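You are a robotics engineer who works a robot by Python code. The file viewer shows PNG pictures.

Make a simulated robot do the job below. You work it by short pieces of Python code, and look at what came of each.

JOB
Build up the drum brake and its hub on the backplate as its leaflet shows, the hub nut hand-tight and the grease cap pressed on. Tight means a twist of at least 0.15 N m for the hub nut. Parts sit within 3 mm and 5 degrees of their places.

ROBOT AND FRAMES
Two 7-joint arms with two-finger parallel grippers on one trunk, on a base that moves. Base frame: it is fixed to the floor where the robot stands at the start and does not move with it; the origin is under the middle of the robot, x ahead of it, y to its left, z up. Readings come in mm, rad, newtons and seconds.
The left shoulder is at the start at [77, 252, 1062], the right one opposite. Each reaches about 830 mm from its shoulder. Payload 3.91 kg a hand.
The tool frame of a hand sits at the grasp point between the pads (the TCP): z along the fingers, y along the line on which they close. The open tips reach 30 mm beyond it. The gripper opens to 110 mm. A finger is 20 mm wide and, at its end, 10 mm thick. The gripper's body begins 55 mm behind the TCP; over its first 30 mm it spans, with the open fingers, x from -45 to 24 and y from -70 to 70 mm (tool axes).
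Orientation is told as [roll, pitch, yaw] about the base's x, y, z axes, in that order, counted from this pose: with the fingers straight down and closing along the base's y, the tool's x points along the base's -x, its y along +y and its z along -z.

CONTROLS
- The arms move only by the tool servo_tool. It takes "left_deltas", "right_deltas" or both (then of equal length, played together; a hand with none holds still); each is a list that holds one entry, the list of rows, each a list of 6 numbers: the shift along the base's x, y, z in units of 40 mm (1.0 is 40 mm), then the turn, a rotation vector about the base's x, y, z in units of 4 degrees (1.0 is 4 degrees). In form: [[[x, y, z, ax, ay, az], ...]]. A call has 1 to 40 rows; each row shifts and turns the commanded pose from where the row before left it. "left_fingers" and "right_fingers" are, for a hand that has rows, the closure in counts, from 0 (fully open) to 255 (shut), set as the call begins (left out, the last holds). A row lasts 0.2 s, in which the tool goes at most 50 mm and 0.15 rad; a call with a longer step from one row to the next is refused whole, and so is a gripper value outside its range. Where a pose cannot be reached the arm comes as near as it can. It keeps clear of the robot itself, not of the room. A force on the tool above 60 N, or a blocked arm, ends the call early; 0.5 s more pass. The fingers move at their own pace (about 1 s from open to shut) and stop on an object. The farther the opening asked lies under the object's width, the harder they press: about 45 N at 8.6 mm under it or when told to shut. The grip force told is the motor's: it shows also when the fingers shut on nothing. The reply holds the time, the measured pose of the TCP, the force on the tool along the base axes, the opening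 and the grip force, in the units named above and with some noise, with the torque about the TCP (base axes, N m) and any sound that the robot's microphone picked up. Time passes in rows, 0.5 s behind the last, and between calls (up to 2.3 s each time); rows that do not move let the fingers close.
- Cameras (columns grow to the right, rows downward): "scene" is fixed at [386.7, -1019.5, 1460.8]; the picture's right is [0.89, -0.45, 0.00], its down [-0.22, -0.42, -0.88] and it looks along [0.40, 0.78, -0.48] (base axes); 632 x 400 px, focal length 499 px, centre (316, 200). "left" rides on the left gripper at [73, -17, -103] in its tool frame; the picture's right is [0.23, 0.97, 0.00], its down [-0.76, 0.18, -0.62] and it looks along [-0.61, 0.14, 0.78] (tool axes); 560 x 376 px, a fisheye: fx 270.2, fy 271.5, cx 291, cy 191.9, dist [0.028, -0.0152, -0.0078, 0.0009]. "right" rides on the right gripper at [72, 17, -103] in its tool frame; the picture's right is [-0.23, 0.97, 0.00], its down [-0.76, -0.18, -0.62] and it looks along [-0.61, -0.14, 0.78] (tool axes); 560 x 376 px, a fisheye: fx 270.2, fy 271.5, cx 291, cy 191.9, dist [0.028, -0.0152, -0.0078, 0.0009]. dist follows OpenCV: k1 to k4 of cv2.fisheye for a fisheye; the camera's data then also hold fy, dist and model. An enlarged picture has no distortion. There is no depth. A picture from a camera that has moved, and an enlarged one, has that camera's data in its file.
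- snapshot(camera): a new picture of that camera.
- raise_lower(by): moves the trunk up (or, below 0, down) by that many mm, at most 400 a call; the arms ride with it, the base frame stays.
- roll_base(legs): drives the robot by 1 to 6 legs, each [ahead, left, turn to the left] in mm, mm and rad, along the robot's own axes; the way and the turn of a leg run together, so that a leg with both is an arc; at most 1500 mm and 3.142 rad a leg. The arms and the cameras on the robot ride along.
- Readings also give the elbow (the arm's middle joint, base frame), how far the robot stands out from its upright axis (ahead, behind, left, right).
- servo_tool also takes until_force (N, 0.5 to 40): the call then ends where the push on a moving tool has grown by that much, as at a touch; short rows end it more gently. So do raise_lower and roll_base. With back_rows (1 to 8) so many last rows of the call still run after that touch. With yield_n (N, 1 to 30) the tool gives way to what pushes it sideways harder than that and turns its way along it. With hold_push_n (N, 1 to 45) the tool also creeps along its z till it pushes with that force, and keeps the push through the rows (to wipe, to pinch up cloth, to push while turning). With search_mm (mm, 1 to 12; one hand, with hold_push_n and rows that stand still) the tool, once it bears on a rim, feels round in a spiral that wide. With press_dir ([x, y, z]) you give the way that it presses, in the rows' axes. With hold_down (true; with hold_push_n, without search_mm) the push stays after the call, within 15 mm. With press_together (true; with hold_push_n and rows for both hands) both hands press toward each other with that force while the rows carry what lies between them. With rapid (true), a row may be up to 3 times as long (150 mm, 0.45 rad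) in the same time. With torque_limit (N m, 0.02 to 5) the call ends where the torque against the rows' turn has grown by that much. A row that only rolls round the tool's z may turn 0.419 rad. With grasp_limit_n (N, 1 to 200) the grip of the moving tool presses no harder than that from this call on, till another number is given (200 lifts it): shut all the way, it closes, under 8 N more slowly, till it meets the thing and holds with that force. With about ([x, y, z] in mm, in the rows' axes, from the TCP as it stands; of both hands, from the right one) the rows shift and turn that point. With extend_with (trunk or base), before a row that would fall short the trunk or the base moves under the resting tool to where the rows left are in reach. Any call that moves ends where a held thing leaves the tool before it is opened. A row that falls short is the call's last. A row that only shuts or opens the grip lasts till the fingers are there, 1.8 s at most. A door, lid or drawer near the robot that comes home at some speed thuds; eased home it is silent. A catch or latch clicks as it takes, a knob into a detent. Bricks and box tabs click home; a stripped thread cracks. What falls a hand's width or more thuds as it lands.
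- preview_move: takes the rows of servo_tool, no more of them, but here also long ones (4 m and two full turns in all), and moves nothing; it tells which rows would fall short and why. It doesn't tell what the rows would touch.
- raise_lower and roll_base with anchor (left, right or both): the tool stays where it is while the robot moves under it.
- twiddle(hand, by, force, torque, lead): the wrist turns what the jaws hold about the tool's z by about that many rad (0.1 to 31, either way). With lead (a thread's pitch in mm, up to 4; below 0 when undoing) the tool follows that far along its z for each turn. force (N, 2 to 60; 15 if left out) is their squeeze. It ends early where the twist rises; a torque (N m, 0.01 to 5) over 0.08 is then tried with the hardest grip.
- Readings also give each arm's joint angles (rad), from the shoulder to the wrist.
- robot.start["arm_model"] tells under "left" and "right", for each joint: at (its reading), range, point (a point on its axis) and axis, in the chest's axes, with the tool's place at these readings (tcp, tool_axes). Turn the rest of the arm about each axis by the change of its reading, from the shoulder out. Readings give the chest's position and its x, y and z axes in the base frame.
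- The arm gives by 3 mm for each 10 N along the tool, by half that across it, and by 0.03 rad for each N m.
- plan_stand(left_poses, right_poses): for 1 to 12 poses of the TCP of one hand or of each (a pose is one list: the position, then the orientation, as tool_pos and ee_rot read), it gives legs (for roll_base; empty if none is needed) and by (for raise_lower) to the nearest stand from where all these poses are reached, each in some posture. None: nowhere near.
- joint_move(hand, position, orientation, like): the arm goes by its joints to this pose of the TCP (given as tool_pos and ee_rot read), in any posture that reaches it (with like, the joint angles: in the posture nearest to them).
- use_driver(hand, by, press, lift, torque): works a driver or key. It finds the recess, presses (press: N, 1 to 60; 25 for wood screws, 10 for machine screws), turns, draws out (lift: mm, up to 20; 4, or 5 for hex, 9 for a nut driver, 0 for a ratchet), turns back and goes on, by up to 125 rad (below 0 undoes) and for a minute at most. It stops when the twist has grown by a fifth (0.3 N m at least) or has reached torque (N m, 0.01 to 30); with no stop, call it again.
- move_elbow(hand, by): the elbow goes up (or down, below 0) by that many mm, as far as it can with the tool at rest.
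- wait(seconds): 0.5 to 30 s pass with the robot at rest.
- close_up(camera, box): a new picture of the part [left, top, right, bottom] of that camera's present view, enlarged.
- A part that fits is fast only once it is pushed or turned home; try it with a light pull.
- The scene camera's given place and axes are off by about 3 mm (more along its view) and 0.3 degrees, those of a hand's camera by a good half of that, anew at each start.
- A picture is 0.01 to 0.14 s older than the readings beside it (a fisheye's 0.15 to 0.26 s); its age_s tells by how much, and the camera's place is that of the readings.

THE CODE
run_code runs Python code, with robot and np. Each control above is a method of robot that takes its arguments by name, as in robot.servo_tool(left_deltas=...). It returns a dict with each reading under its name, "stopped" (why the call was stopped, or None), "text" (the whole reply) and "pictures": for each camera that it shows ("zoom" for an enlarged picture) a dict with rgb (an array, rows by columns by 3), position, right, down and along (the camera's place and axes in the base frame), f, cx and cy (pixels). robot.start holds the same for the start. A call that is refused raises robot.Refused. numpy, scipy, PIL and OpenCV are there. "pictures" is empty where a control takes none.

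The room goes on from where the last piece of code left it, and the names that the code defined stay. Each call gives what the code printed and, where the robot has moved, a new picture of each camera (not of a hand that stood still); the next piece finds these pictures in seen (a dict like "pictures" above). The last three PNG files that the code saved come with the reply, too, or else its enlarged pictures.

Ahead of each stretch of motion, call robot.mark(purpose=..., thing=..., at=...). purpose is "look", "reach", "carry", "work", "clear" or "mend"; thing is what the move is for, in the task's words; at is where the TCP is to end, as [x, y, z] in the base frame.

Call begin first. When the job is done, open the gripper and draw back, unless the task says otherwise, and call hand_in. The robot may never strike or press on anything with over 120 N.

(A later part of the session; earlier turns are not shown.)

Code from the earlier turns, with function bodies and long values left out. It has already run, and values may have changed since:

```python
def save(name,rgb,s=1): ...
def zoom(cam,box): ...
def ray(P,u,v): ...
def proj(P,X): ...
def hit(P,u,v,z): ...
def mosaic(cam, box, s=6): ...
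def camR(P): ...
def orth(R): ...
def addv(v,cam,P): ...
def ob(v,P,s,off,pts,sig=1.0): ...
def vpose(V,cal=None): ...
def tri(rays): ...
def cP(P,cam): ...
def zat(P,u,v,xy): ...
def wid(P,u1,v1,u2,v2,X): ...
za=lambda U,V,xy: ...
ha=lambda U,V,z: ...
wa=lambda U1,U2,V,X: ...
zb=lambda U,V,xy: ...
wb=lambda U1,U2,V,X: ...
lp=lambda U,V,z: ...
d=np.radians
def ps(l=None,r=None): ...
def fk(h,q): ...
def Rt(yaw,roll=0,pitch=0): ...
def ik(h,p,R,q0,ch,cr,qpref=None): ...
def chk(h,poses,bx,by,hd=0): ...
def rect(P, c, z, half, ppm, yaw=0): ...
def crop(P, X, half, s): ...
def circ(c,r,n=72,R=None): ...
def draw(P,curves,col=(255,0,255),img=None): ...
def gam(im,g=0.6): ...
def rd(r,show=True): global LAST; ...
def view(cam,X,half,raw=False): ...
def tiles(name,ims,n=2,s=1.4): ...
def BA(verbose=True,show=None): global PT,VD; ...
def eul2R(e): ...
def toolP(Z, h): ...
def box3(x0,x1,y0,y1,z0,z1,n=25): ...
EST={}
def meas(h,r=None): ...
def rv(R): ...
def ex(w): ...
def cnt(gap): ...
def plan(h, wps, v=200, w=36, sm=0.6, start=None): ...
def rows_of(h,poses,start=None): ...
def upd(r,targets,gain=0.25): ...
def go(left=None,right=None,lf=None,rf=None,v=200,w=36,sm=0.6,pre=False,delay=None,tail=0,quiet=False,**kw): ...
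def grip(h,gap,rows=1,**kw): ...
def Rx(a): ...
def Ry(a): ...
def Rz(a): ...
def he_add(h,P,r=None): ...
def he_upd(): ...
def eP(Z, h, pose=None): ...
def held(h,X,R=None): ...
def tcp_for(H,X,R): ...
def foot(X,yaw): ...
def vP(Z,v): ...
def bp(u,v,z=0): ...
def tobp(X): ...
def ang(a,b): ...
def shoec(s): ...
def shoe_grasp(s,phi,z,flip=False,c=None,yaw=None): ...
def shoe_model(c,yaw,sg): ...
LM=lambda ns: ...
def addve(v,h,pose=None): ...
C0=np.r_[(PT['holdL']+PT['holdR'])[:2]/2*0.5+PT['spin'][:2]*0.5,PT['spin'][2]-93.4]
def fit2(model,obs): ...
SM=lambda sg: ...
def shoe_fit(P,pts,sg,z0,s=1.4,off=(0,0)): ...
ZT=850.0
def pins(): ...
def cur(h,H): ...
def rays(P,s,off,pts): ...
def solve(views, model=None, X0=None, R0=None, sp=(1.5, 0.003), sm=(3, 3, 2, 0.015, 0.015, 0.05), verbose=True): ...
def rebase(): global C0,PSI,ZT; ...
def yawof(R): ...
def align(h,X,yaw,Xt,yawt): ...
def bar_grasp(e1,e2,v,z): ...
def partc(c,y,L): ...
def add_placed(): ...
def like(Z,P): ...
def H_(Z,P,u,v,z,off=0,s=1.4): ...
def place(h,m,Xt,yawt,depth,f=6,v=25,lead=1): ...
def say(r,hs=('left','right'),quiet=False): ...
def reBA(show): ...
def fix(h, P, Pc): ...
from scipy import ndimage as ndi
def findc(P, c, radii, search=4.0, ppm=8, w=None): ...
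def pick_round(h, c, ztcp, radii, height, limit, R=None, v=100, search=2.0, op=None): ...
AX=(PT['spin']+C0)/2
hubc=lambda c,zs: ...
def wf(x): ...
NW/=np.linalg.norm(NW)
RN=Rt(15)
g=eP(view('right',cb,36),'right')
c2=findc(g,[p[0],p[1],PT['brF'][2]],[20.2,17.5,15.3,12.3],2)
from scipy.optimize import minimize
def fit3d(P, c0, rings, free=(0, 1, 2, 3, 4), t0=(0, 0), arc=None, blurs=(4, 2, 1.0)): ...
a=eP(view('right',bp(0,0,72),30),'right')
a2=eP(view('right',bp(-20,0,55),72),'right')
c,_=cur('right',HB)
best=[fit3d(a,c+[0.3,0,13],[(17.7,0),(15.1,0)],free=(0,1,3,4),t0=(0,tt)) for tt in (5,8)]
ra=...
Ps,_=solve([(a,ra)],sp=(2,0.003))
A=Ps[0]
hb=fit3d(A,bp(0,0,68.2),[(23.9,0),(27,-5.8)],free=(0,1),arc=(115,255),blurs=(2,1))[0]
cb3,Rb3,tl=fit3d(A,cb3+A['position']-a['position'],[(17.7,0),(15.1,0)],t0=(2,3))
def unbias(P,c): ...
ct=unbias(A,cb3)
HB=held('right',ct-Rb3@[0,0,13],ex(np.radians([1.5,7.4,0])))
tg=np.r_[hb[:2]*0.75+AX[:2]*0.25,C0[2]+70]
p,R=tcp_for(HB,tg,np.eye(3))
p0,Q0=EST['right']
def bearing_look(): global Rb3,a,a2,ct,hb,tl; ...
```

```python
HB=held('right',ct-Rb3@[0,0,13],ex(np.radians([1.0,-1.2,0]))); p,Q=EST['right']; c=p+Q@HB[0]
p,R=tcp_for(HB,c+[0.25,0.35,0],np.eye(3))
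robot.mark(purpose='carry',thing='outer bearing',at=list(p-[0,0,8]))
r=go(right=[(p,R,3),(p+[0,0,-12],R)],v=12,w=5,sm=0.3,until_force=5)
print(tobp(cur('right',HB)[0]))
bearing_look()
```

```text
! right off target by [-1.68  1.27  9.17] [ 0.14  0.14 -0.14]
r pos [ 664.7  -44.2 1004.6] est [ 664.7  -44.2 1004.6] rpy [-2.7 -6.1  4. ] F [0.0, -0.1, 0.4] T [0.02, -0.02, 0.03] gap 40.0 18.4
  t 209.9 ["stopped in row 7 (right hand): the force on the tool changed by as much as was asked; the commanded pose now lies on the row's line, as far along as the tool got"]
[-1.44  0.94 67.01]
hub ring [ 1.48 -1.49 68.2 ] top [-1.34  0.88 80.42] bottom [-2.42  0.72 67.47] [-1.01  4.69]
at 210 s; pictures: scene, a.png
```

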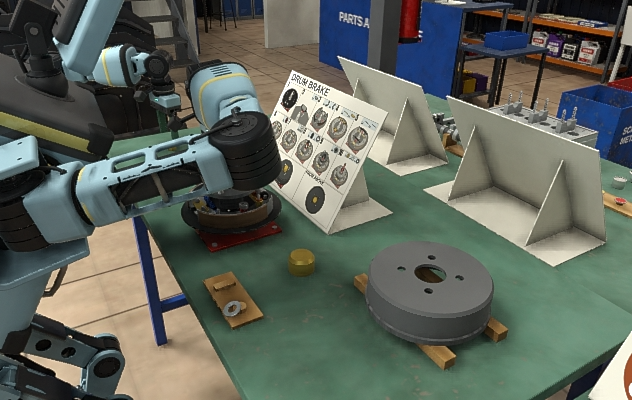

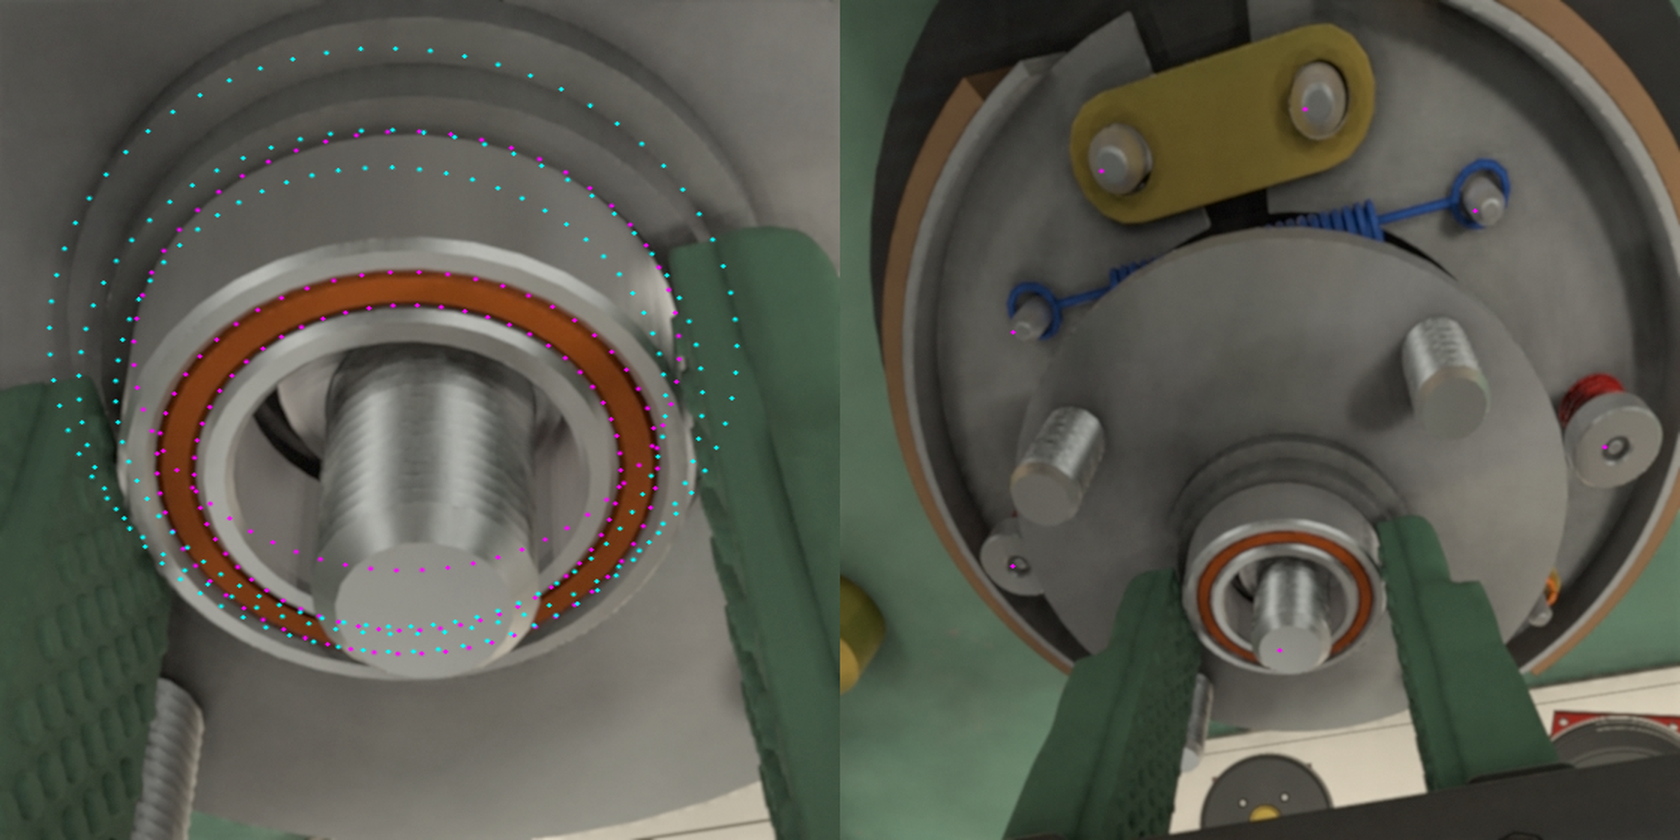

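```python
ra=rays(a,1.5,(0,0),dict(spin=(422,606)))+rays(a2,1.5,(840,0),dict(ancR=(1110,162),ancL=(1318,101),shortR=(1027,326),shortL=(1487,205),holdR=(1019,564),holdL=(1616,446)))
Ps,_=solve([(a,ra)],sp=(2,0.003)); A=Ps[0]; off=A['position']-a['position']
cb3,Rb3,tl=fit3d(A,ct+off+[-.4,0,.9],[(17.7,0),(15.1,0)],t0=tl); ct=unbias(A,cb3); print('top',tobp(ct),'bottom',tobp(ct-Rb3@[0,0,13]),tl)
hb=fit3d(A,bp(-0.3,-1.0,68.2),[(23.8,0),(27,-5.8),(27,-9.8)],free=(0,1),arc=(115,255),blurs=(2,1))[0]; print('hub',tobp(hb))
print('studs',tobp(H_(a2,Ps[0],1044,496,84.1,840,1.5)),tobp(H_(a2,Ps[0],1455,410,84.1,840,1.5)))
z=like(eP(view('right',bp(-14,0,70),17),'right'),A)
tiles('a.png',[draw(z,[circ(hb,23.8,90),circ(hb,20.9,90),circ(hb-[0,0,5.8],27,90)],(0,255,255),draw(z,[circ(ct-Rb3@[0,0,12.2],20.5,80,Rb3)],img=gam(z['rgb'],0.7)))],n=1,s=2)
```

```text
rms 0.96 [('shortR', [-3.2, 0.4])] cam corr [ 0.8 -2.  -0.5 -1.8  0.   1.5]
top [-0.73 -1.27 79.98] bottom [-1.84 -1.43 67.02] [-1.02  4.84]
hub [-0.02 -1.06 68.2 ]
studs [-35.27 -36.35  84.1 ] [-34.94  34.57  84.1 ]
at 210 s; pictures: a.png
```

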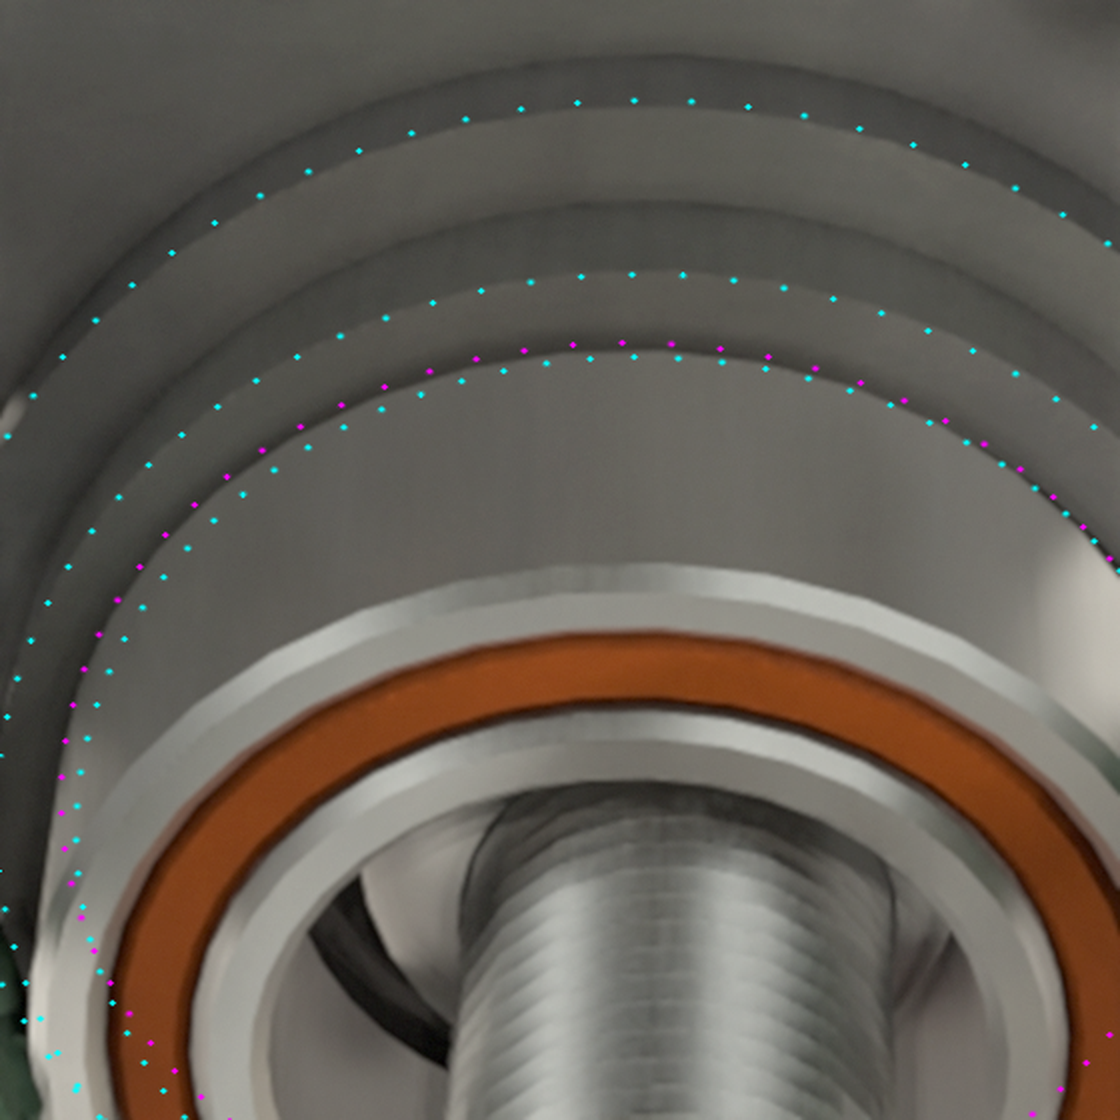

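```python
fix('right',a,A); HB=held('right',ct-Rb3@[0,0,13],Rb3); c=ct-Rb3@[0,0,13]
c1=np.r_[bp(0.45,-0.85)[:2],c[2]+0.3]
p1,R1=tcp_for(HB,c1,Rb3); p2,R2=tcp_for(HB,np.r_[bp(0.35,-0.8)[:2],c[2]-1.2],ex(np.radians([0,0.8,0])))
robot.mark(purpose='mend',thing='outer bearing',at=list(p2-[0,0,5]))
r=go(right=[(p1,R1,4),(p1,R1),(p2,R2,4),(p2+[0,0,-8],R2,8)],w=6,sm=0.3,until_force=7,rf=0,grasp_limit_n=40)
print(tobp(cur('right',HB)[0]))
a=eP(view('right',bp(0,0,72),30),'right'); p,Q=EST['right']; c=p+Q@HB[0]; R=Q@HB[1]
cb3,Rb3,tl=fit3d(a,c+R@[0,0,13.9],[(17.7,0),(15.1,0)],t0=np.degrees(rv(R))[:2]); ct=unbias(a,cb3); print(tobp(ct),tl)
tiles('a.png',[gam(a['rgb'],0.7)],n=1,s=1.4)
```

```text
fix right [ 0.8  -2.08 -0.47]
  ! right off target by [0.52 1.15 6.45] [ 0.1   0.03 -0.14]
r pos [ 665.6  -45.  1001.1] est [ 665.6  -45.  1001.1] rpy [ -1.9 -10.1   3.8] F [-1.6, -1.2, 0.3] T [0.01, 0.05, 0.0] gap 39.7 35.3
  t 213.2 ["stopped in row 14 (right hand): the force on the tool changed by as much as was asked; the commanded pose now lies on the row's line, as far along as the tool got"]
[ 0.93  0.37 64.27]
[ 1.12  0.33 77.3 ] [0.02 0.89]
at 213 s; pictures: scene, right, a.png
```

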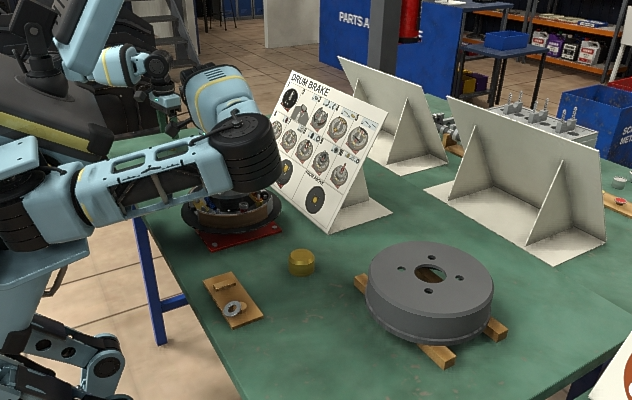

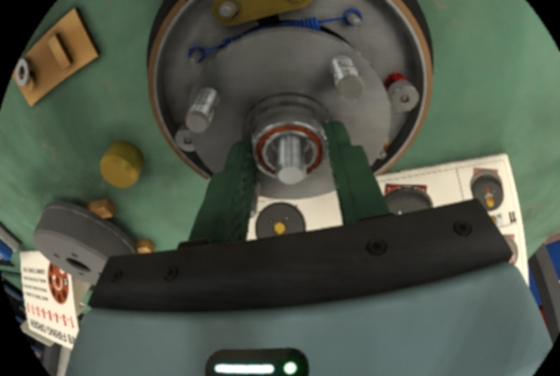

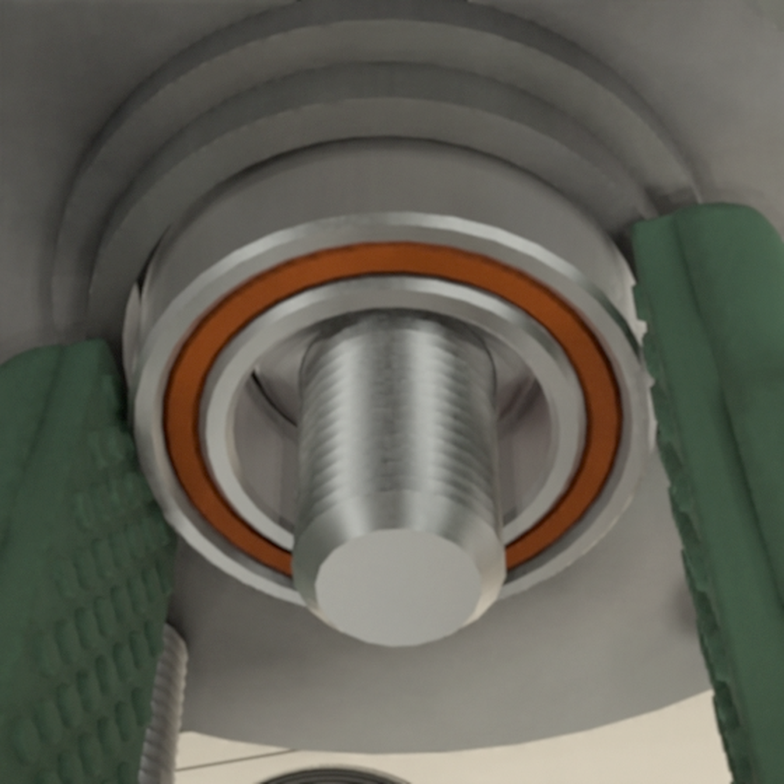

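```python
robot.mark(purpose='clear',thing='outer bearing',at=list(EST['right'][0]+[0,0,45]))
grip('right',50,rows=2)
a=eP(view('right',bp(0,0,70),30),'right')
cb3,Rb3,tl=fit3d(a,bp(0.5,0.3,70),[(17.7,0),(15.1,0)]); print(tobp(unbias(a,cb3)),tl)
tiles('a.png',[draw(a,[circ(cb3,x,60,Rb3) for x in (17.7,15.1)],img=gam(a['rgb'],0.7))],n=1,s=1.3)
```

```text
r pos [ 666.   -44.5 1000.6] est [ 665.7  -44.9 1001. ] rpy [ -2.1 -10.    3.9] F [0.2, -0.4, -0.1] T [0.0, 0.03, 0.03] gap 49.7 0.0
[-0.54  0.09 71.47] [0.14 0.41]
at 214 s; pictures: scene, right, a.png
```

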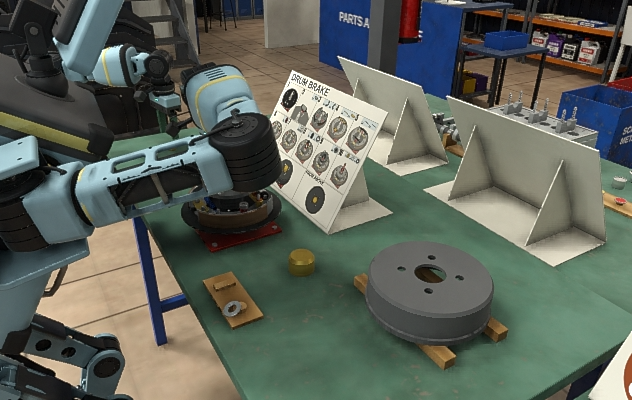

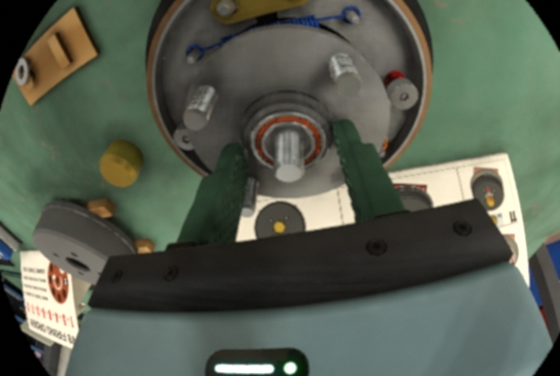

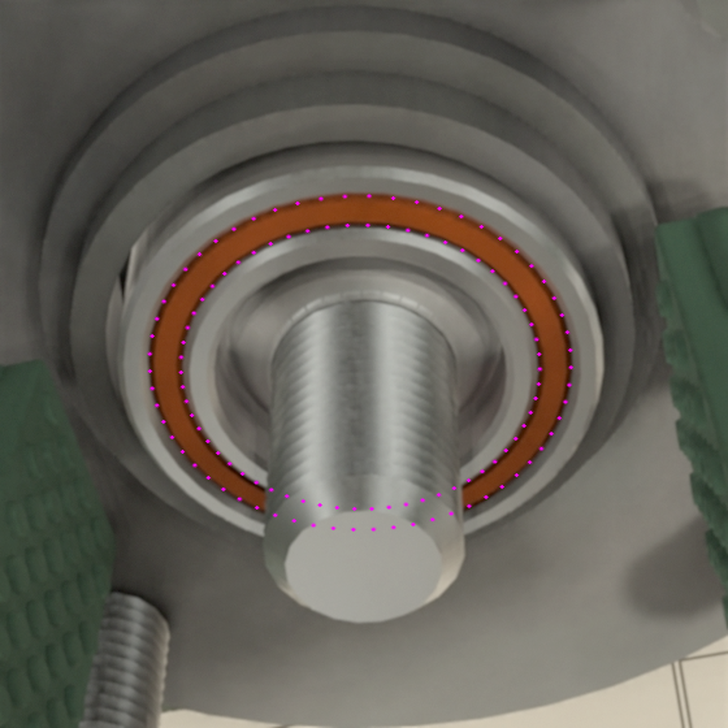

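```python
WC=np.array([568.9,-342.6,866.6]); DW=ex(np.cross([0,0,1],NW)/np.linalg.norm(np.cross([0,0,1],NW))*np.arccos(NW[2])); RW=DW@Rt(2.4)
gW=WC+NW*(30-4.0); p,Q=EST['right']
wr=[(p+[-3,0,48],None,130),([610,-230,1030],None),(gW+[-4,0,70],RW),(gW+[0,0,34],RW,130)]
go(right=wr+[(gW,RW)],pre=True); print(gW)
```

```text
16 rows right hand would fall short: row 11, 12, 13, 14, 15 (row 11: joint 4 at its end (1 is at the shoulder); short by 30.0 mm and 0.035 rad; the last pose is in reach with the trunk moved by 100.0 mm; with extend_with the robot looks for a place from which the rows are in reach)
[ 559.99 -342.97  891.02]
at 214 s; pictures: scene
```

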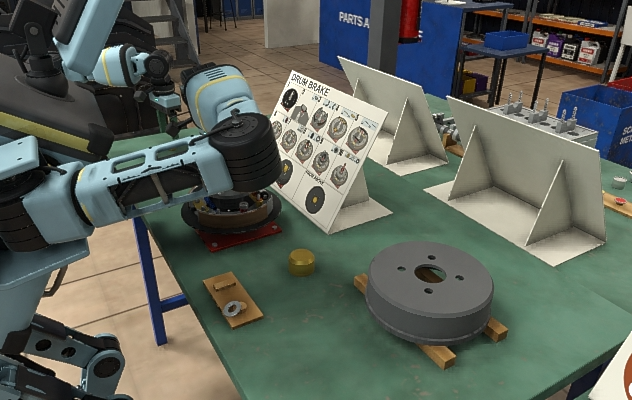

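```python
ax=np.cross([0,0,1],NW); ax/=np.linalg.norm(ax); WM=WC-NW*1.5
for tl_ in (12,10,8):
    Dk=ex(ax*d(tl_)); RW=Dk@Rt(2.4); gW=WM+Dk@[0,0,30-3.0]
    wr=[(p+[-3,0,48],None,130),([610,-230,1030],None),(gW+[0,0,70],RW),(gW+[0,0,34],RW,130)]
    Rp=ex(-ax*d(20))@RW
    print(tl_,gW); go(right=wr+[(gW,RW),(gW+[10,0,90],RW),([675,-60,1045],Rp),([675,-45,1000],Rp)],pre=True)
```

```text
12 [ 563.81 -342.81  891.6 ]
27 rows right hand would fall short: row 12, 13 (row 12: joint 4 at its end (1 is at the shoulder); short by 21.0 mm and 0.0 rad; another posture of the arm reaches the last pose; with extend_with the robot looks for a place from which the rows are in reach)
10 [ 564.73 -342.77  891.78]
27 rows right hand would fall short: row 13 (row 13: joint 4 at its end (1 is at the shoulder); short by 18.0 mm and 0.0 rad; another posture of the arm reaches the last pose; with extend_with the robot looks for a place from which the rows are in reach)
8 [ 565.66 -342.74  891.93]
27 rows every row is in reach
at 214 s; pictures: scene
```

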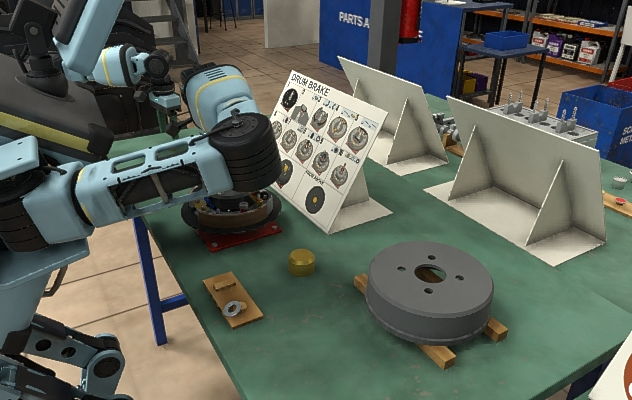

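```python
Dk=ex(ax*d(7.5)); RW=Dk@Rt(2.4); gW=WM+Dk@[0,0,30-3.0]
wr=[(p+[-3,0,48],None,130),([610,-230,1030],RW),(gW+[2,0,70],RW),(gW+[0,0,32],RW,130)]
robot.mark(purpose='reach',thing='washer',at=list(gW))
go(right=wr)
a=view('right',WC,26);he_add('right',a['raw']);a=eP(a,'right'); a2=eP(view('right',[585,-335,858],75),'right')
t0=np.degrees(ax*np.arccos(NW[2]))[:2]
cw,Rw,tl=fit3d(a,WC,[(16.6,0),(9.0,0)],free=(0,1),t0=t0); print(cw-WC,t0)
sc=view('scene',bp(0,0,65),40)
tiles('a.png',[draw(a,[circ(cw,x,50,Rw) for x in (16.6,9)]),draw(a2,LM(PT.keys())),gam(sc['rgb'],0.8)],n=3,s=1.05)
```

```text
r pos [ 565.6 -340.4  924.5] est [ 565.8 -342.1  924.1] rpy [-0.2 -7.4  2.5] F [-0.5, -0.2, 0.6] T [-0.01, 0.01, 0.01] gap 49.7 0.0
[-0.45  0.07  0.  ] [  0.84 -20.04]
at 217 s; pictures: scene, right, a.png
```

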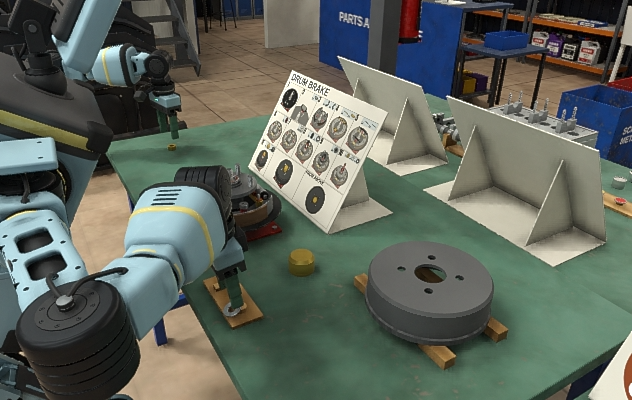

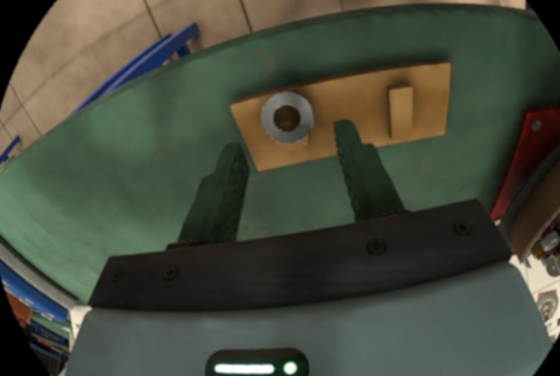

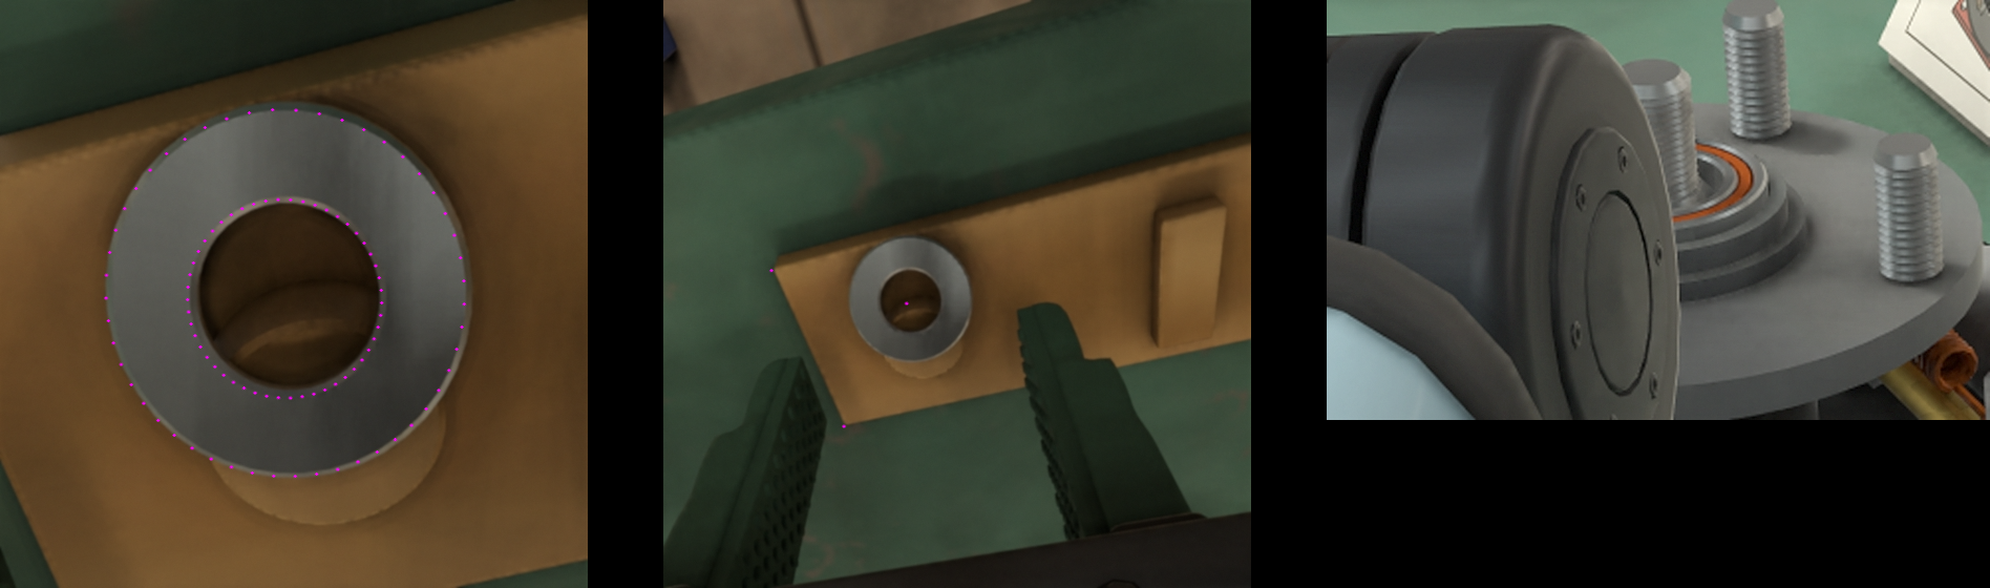

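```python
cw=WC+[-0.8,0.35,0]; gW=cw-NW*1.5+Dk@[0,0,30-3.6]
go(right=[(gW,RW)],v=70,sm=0.4)
r=grip('right',0,grasp_limit_n=25)
g=eP(view('right',cw,26),'right')
cw2,Rw,tl=fit3d(g,cw,[(16.5,0),(9.0,0),(8.4,-0.6)],free=(0,1,3,4),t0=t0); print(cw2-cw,tl)
tiles('a.png',[draw(g,[circ(cw2,x,50,Rw) for x in (16.5,9)],img=gam(g['rgb'],0.8))],n=1,s=1.4)
```

```text
r pos [ 565.3 -342.1  891.5] est [ 565.2 -342.3  891.4] rpy [-0.1 -7.5  2.5] F [0.2, 0.7, 0.3] T [-0.02, -0.02, 0.0] gap 49.7 0.1
r pos [ 565.3 -342.1  891.4] est [ 565.2 -342.3  891.4] rpy [-0.1 -7.5  2.5] F [0.3, 0.2, 0.1] T [0.0, 0.01, 0.04] gap 32.5 22.7
[1.25 0.45 0.  ] [ -0.27 -22.04]
at 220 s; pictures: scene, right, a.png
```

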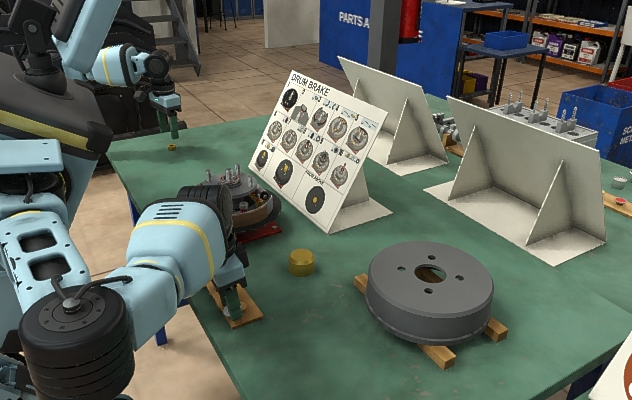

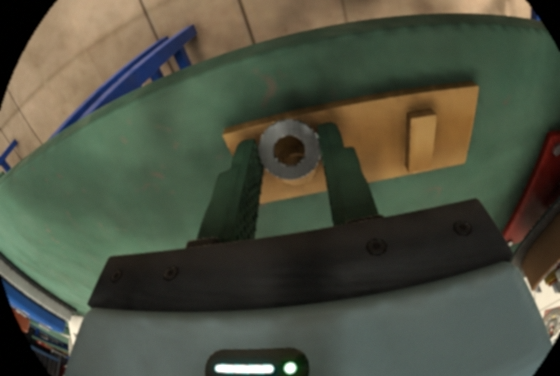

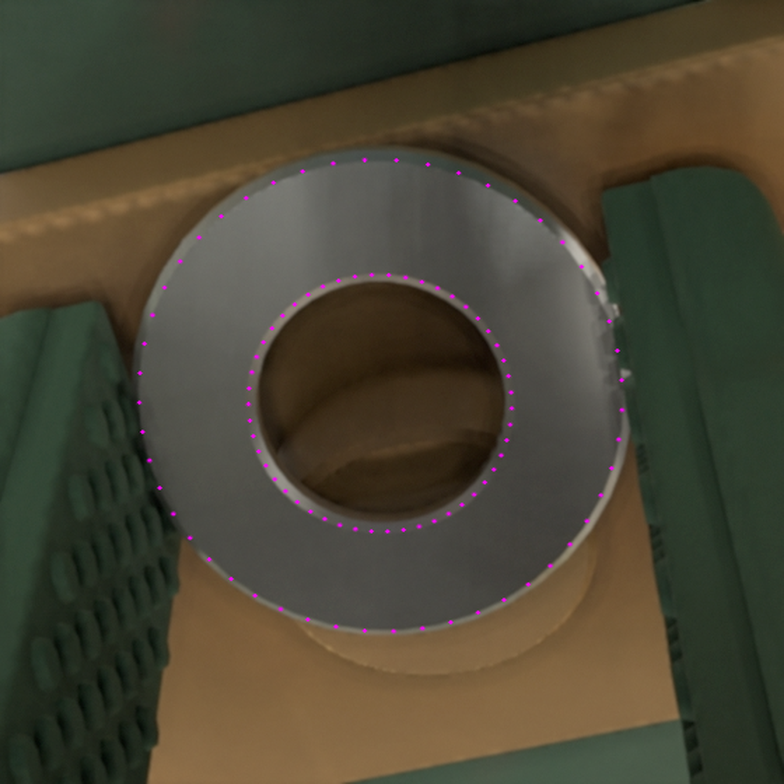

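```python
PT.pop('washer',None)
RW_=ex(np.radians([0.4,-20.5,0])); HW=held('right',cw2,RW_)
p,R=tcp_for(HW,PT['spin']+[0,0,3+3],np.eye(3)); p0,Q0=EST['right']
wr=[(p0+[4,0,60],None,130),([625,-200,1040],R),(p+[0,-5,22],R),(p,R,70)]
go(right=wr,pre=True)
robot.mark(purpose='carry',thing='washer',at=list(p-[0,0,23]))
go(right=wr)
def washer_look():
    global a,a2,cw3,Rw3
    p,Q=EST['right']; c=p+Q@HW[0]
    a=eP(view('right',c,24),'right'); a2=eP(view('right',bp(-5,0,70),62),'right')
    cw3,Rw3,tl=fit3d(a,c,[(16.5,0),(9.0,0),(8.4,-0.6)],free=(0,1,3,4),t0=np.degrees(rv(Q@HW[1]))[:2]); print(tobp(cw3),cw3-c,tl)
    tiles('a.png',[draw(x,[circ(cw3,k,50,Rw3) for k in (16.5,9)],(0,255,255),draw(x,LM(['spin','ancL','ancR','shortL','shortR','holdL','holdR','sA','sB'])+[circ(PT['spin'],6.3,24)],img=gam(x['rgb'],0.8))) for x in (a,a2)],s=1.4)
washer_look()
```

```text
16 rows every row is in reach
r pos [ 675.   -45.2 1025.1] est [ 674.8  -45.7 1024.8] rpy [ 0.3 12.8  2.2] F [0.1, 0.4, 0.5] T [0.05, 0.02, 0.01] gap 32.5 22.2
[-0.24  0.26 99.49] [-0.21  0.09  0.  ] [2.33 3.7 ]
at 223 s; pictures: scene, right, a.png
```

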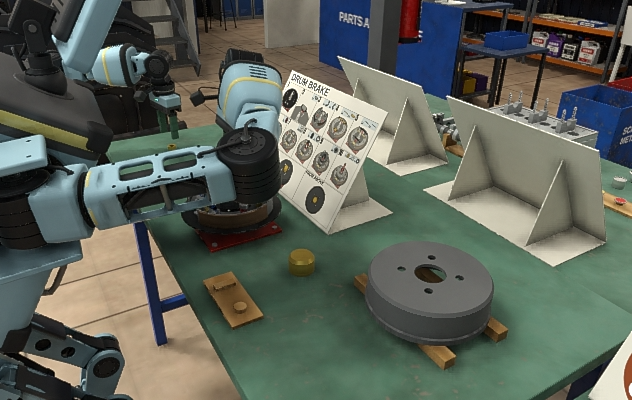

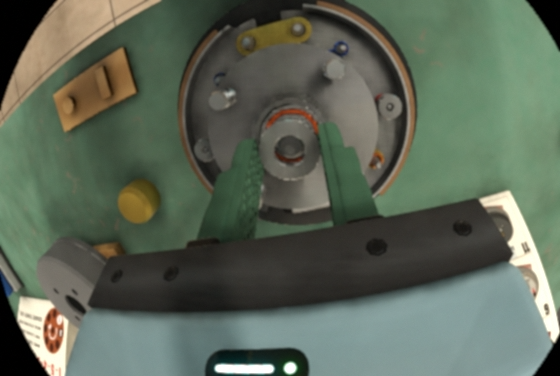

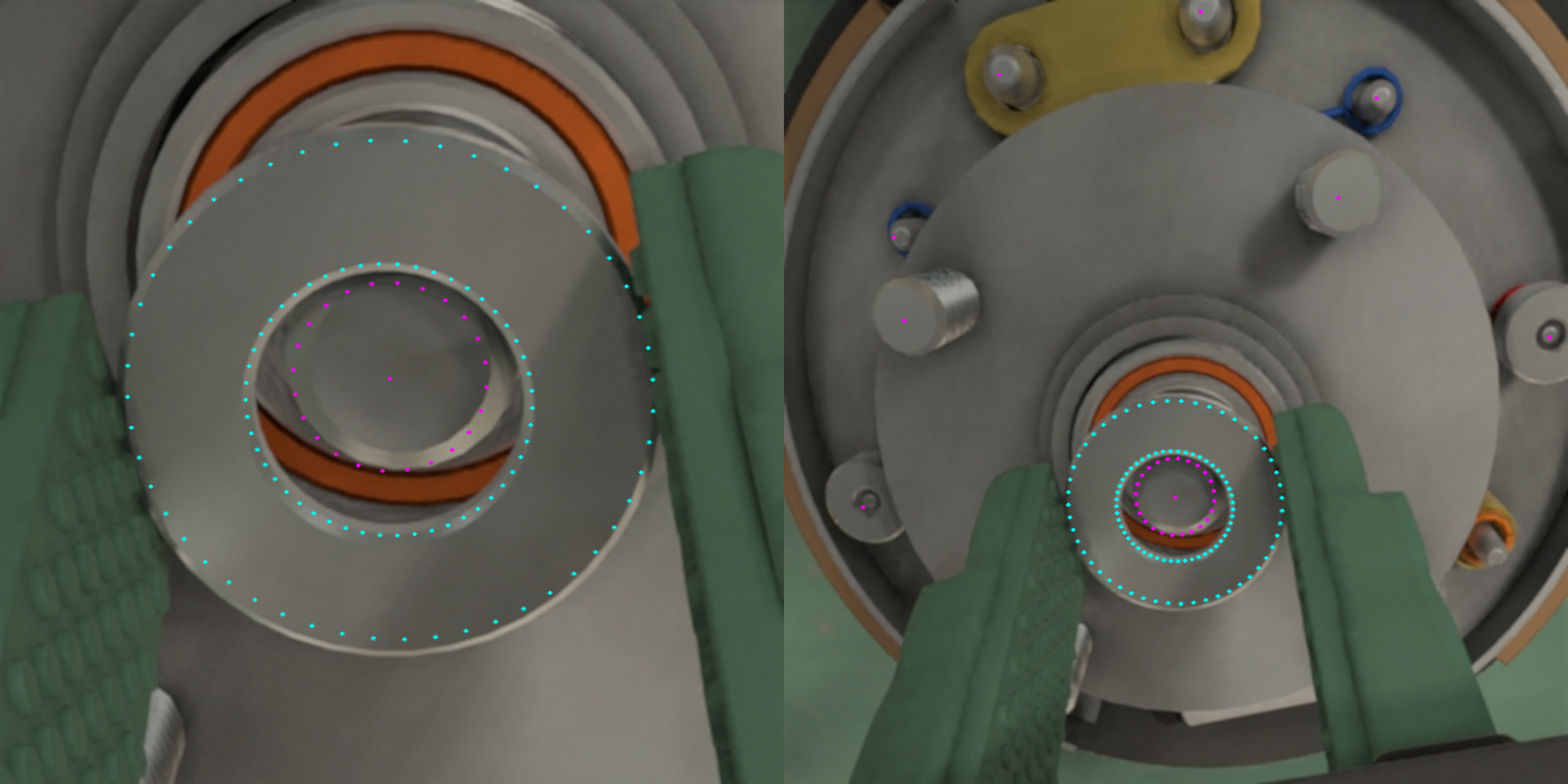

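```python
ra=rays(a,1.4,(0,0),dict(spin=(403,365)))+rays(a2,1.4,(784,0),dict(ancR=(1004,69),ancL=(1206,11),shortR=(902,236),shortL=(1382,96),holdR=(868,499),holdL=(1550,333),longL=(1497,551)))
Ps,_=solve([(a,ra)],sp=(2,0.003)); fix('right',a,Ps[0]); p,Q=EST['right']; c=p+Q@HW[0]
c=hit(Ps[0],390/1.4,398/1.4,c[2]); sp_=hit(Ps[0],403/1.4,365/1.4,PT['spin'][2]); print(tobp(c),tobp(sp_)); HW=(held('right',c)[0],HW[1])
r=place('right',(c,np.eye(3)),sp_+[0.15,0,0],0,tobp(c)[2]-73.5+1,f=4,v=15,lead=1)
p,Q=EST['right']; print(tobp(p+Q@HW[0]))
a=eP(view('right',p+Q@HW[0],26),'right'); tiles('a.png',[gam(a['rgb'],0.8)],n=1,s=1.2)
```

```text
rms 1.09 [('longL', [0.3, 3.0])] cam corr [ 0.  -0.8  2.1 -0.3 -1.8  1.1]
 fix right [ 0.28 -0.82  2.14]
[ -0.32  -0.41 101.62] [ 0.04 -0.04 93.4 ]
 align shift [0.49 0.4  0.  ] turn 0.0
  ! right off target by [-1.16  0.3   4.37] [-0.11 -0.02 -0.2 ]
r pos [ 674.4  -45.8 1002.2] est [ 674.4  -45.8 1002.2] rpy [ 0.3 12.8  2.2] F [0.6, -1.2, 0.0] T [0.03, -0.04, 0.03] gap 32.5 22.9
  t 226.0 ["stopped in row 10 (right hand): the force on the tool changed by as much as was asked; the commanded pose now lies on the row's line, as far along as the tool got"]
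 went down 24.8
[-0.94  0.3  76.86]
at 226 s; pictures: scene, right, a.png
```

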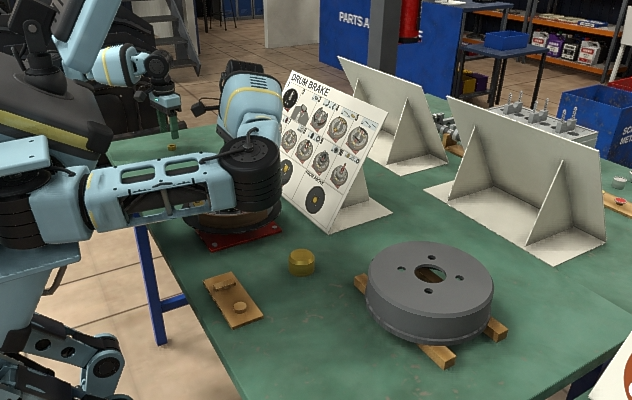

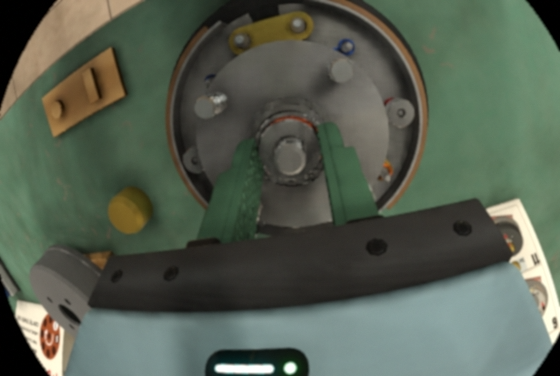

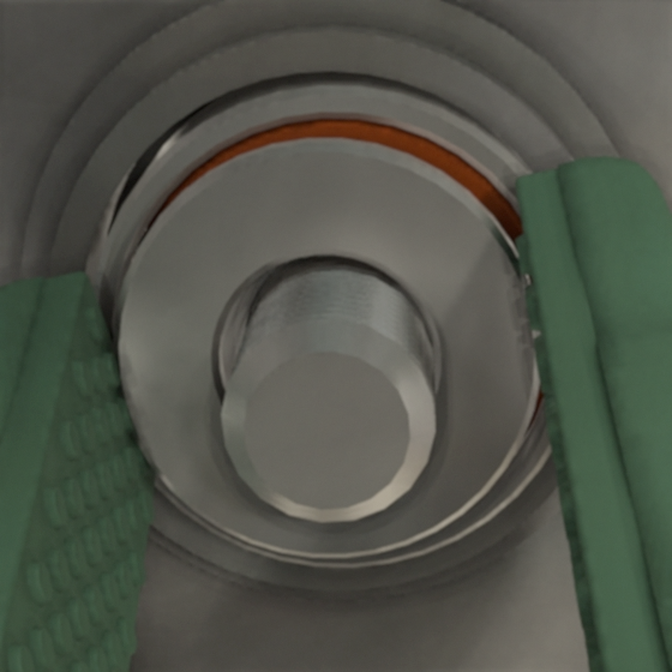

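```python
al=view('left',PT['nut'],26);he_add('left',al['raw']);al=eP(al,'left')
cn=findc(al,np.r_[645.3,477.3,PT['nut'][2]],[8.9,8.2]); print(cn)
def hexc(c,yaw,R=14.0): 
    V=[np.array(c)+Rz(yaw+60*i)@[R,0,0] for i in range(7)]; return np.vstack([V[i]+(V[i+1]-V[i])*np.linspace(0,1,8)[:,None] for i in range(6)])
tiles('a.png',[draw(al,[circ(cn,8.6,30),hexc(cn,15),hexc(cn-[0,0,12.3],15)],img=gam(al['rgb'],0.8))],n=1,s=1.3)
```

```text
[645.85 475.7  862.14]
at 226 s; pictures: a.png
```

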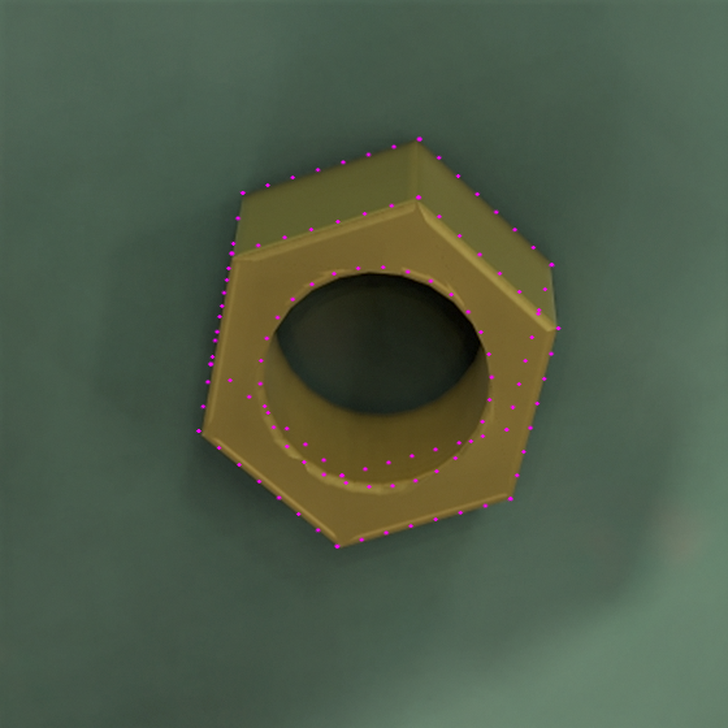

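```python
robot.mark(purpose='clear',thing='washer',at=[770,-480,1070])
grip('right',44)
p,Q=EST['right']
wr=[(p+[0,0,45],None,130),([770,-480,1070],Rt(0))]; wl=[([cn[0],cn[1],ZT+32.5],RN,55)]
go(left=wl,right=wr,pre=True)
robot.mark(purpose='reach',thing='hub nut',at=[cn[0],cn[1],ZT+32.5])
go(left=wl,right=wr,lf=44)
r=grip('left',0,grasp_limit_n=25)
p,Q=EST['left']; g=eP(view('left',cn,24),'left'); c2=findc(g,[p[0],p[1],cn[2]],[8.9,8.3],2.5)
HN=held('left',c2-[0,0,12.3]); print(HN[0])
sc=view('scene',bp(0,0,70),32)
tiles('a.png',[draw(g,[circ(c2,8.6,30),hexc(c2,15)],img=gam(g['rgb'],0.8)),gam(sc['rgb'],0.8)],s=1.2)
```

```text
r pos [ 674.3  -46.8 1002.9] est [ 674.4  -46.  1002.4] rpy [ 0.3 12.8  2.2] F [0.6, 0.6, 0.0] T [0.01, -0.03, -0.07] gap 43.6 0.0
16 rows every row is in reach
l pos [644.2 477.  883.8] est [645.4 476.  882.7] rpy [-0.1 -0.1 14.9] F [-0.5, -0.2, -0.2] T [0.0, 0.0, 0.02] gap 43.8 0.1
r pos [ 769.9 -480.  1070.5] est [ 770.  -480.  1070.1] rpy [0.  0.3 0.3] F [-0.5, 0.2, 0.1] T [-0.01, -0.01, 0.03] gap 43.6 0.1
l pos [644.3 477.  883.8] est [645.2 476.3 883. ] rpy [-0.1 -0.1 14.9] F [1.3, 0.2, 0.0] T [0.0, -0.01, -0.02] gap 23.7 20.9
[-0.86 -0.2  33.14]
at 231 s; pictures: scene, right, left, a.png
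```

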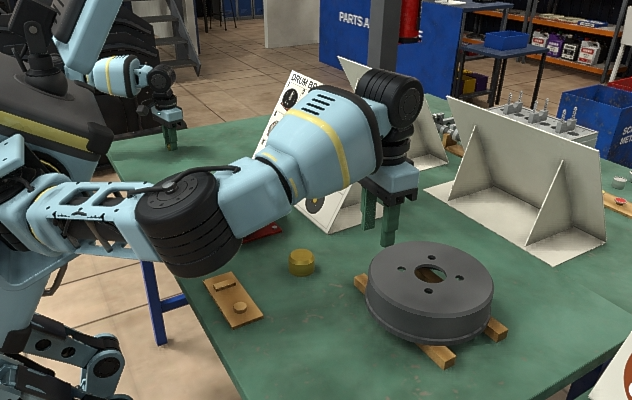

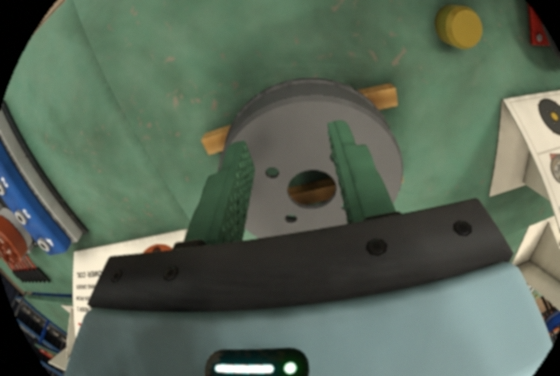

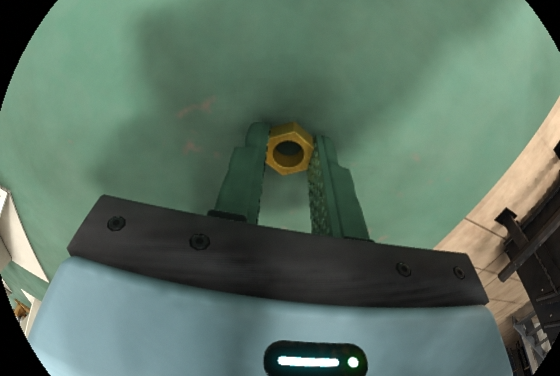

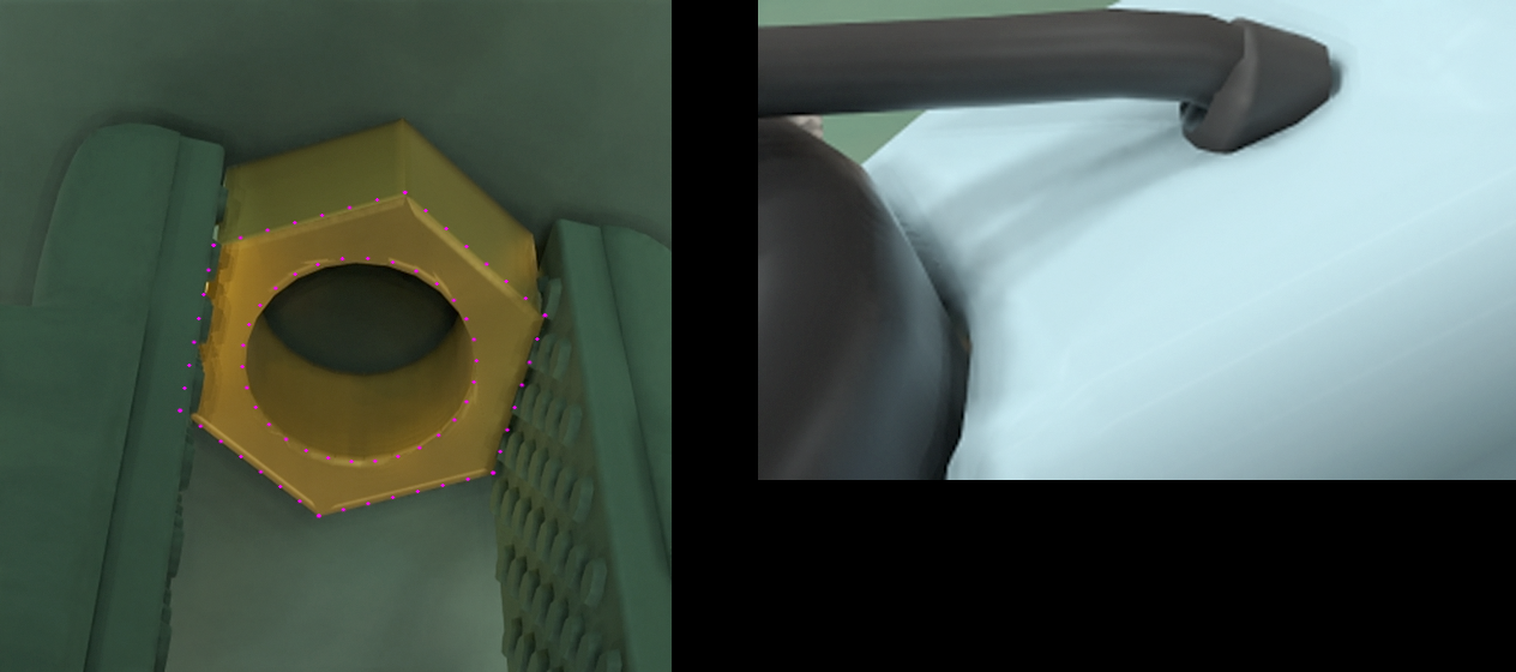

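```python
PT.pop('nut',None)
p=PT['spin']+[0,0,4]-RN@HN[0]; p0=EST['left'][0]
robot.mark(purpose='carry',thing='hub nut',at=list(p-[0,0,8]))
go(left=[(p0+[0,-5,70],None,170),([660,200,1048],RN),(p+[0,5,20],RN),(p,RN,80)])
c,_=cur('left',HN)
a=eP(view('left',c+[0,0,2],27),'left'); a2=eP(view('left',bp(-15,0,60),70),'left')
tiles('a.png',[draw(x,[circ(c+[0,0,12.3],8.6,30),hexc(c+[0,0,12.3],15)],(0,255,255),draw(x,LM(['spin','ancL','ancR','shortL','shortR','holdL','holdR','sA','sB'])+[circ(PT['spin'],6.3,24),circ(bp(0,0,73.5),16.6,40)],img=gam(x['rgb'],0.8))) for x in (a,a2)],s=1.4)
```

```text
l pos [ 668.3  -46.3 1032. ] est [ 668.8  -45.8 1031.4] rpy [ 0.  0. 15.] F [0.2, 0.8, -0.5] T [0.0, 0.04, 0.01] gap 23.2 26.6
at 236 s; pictures: scene, left, a.png
```

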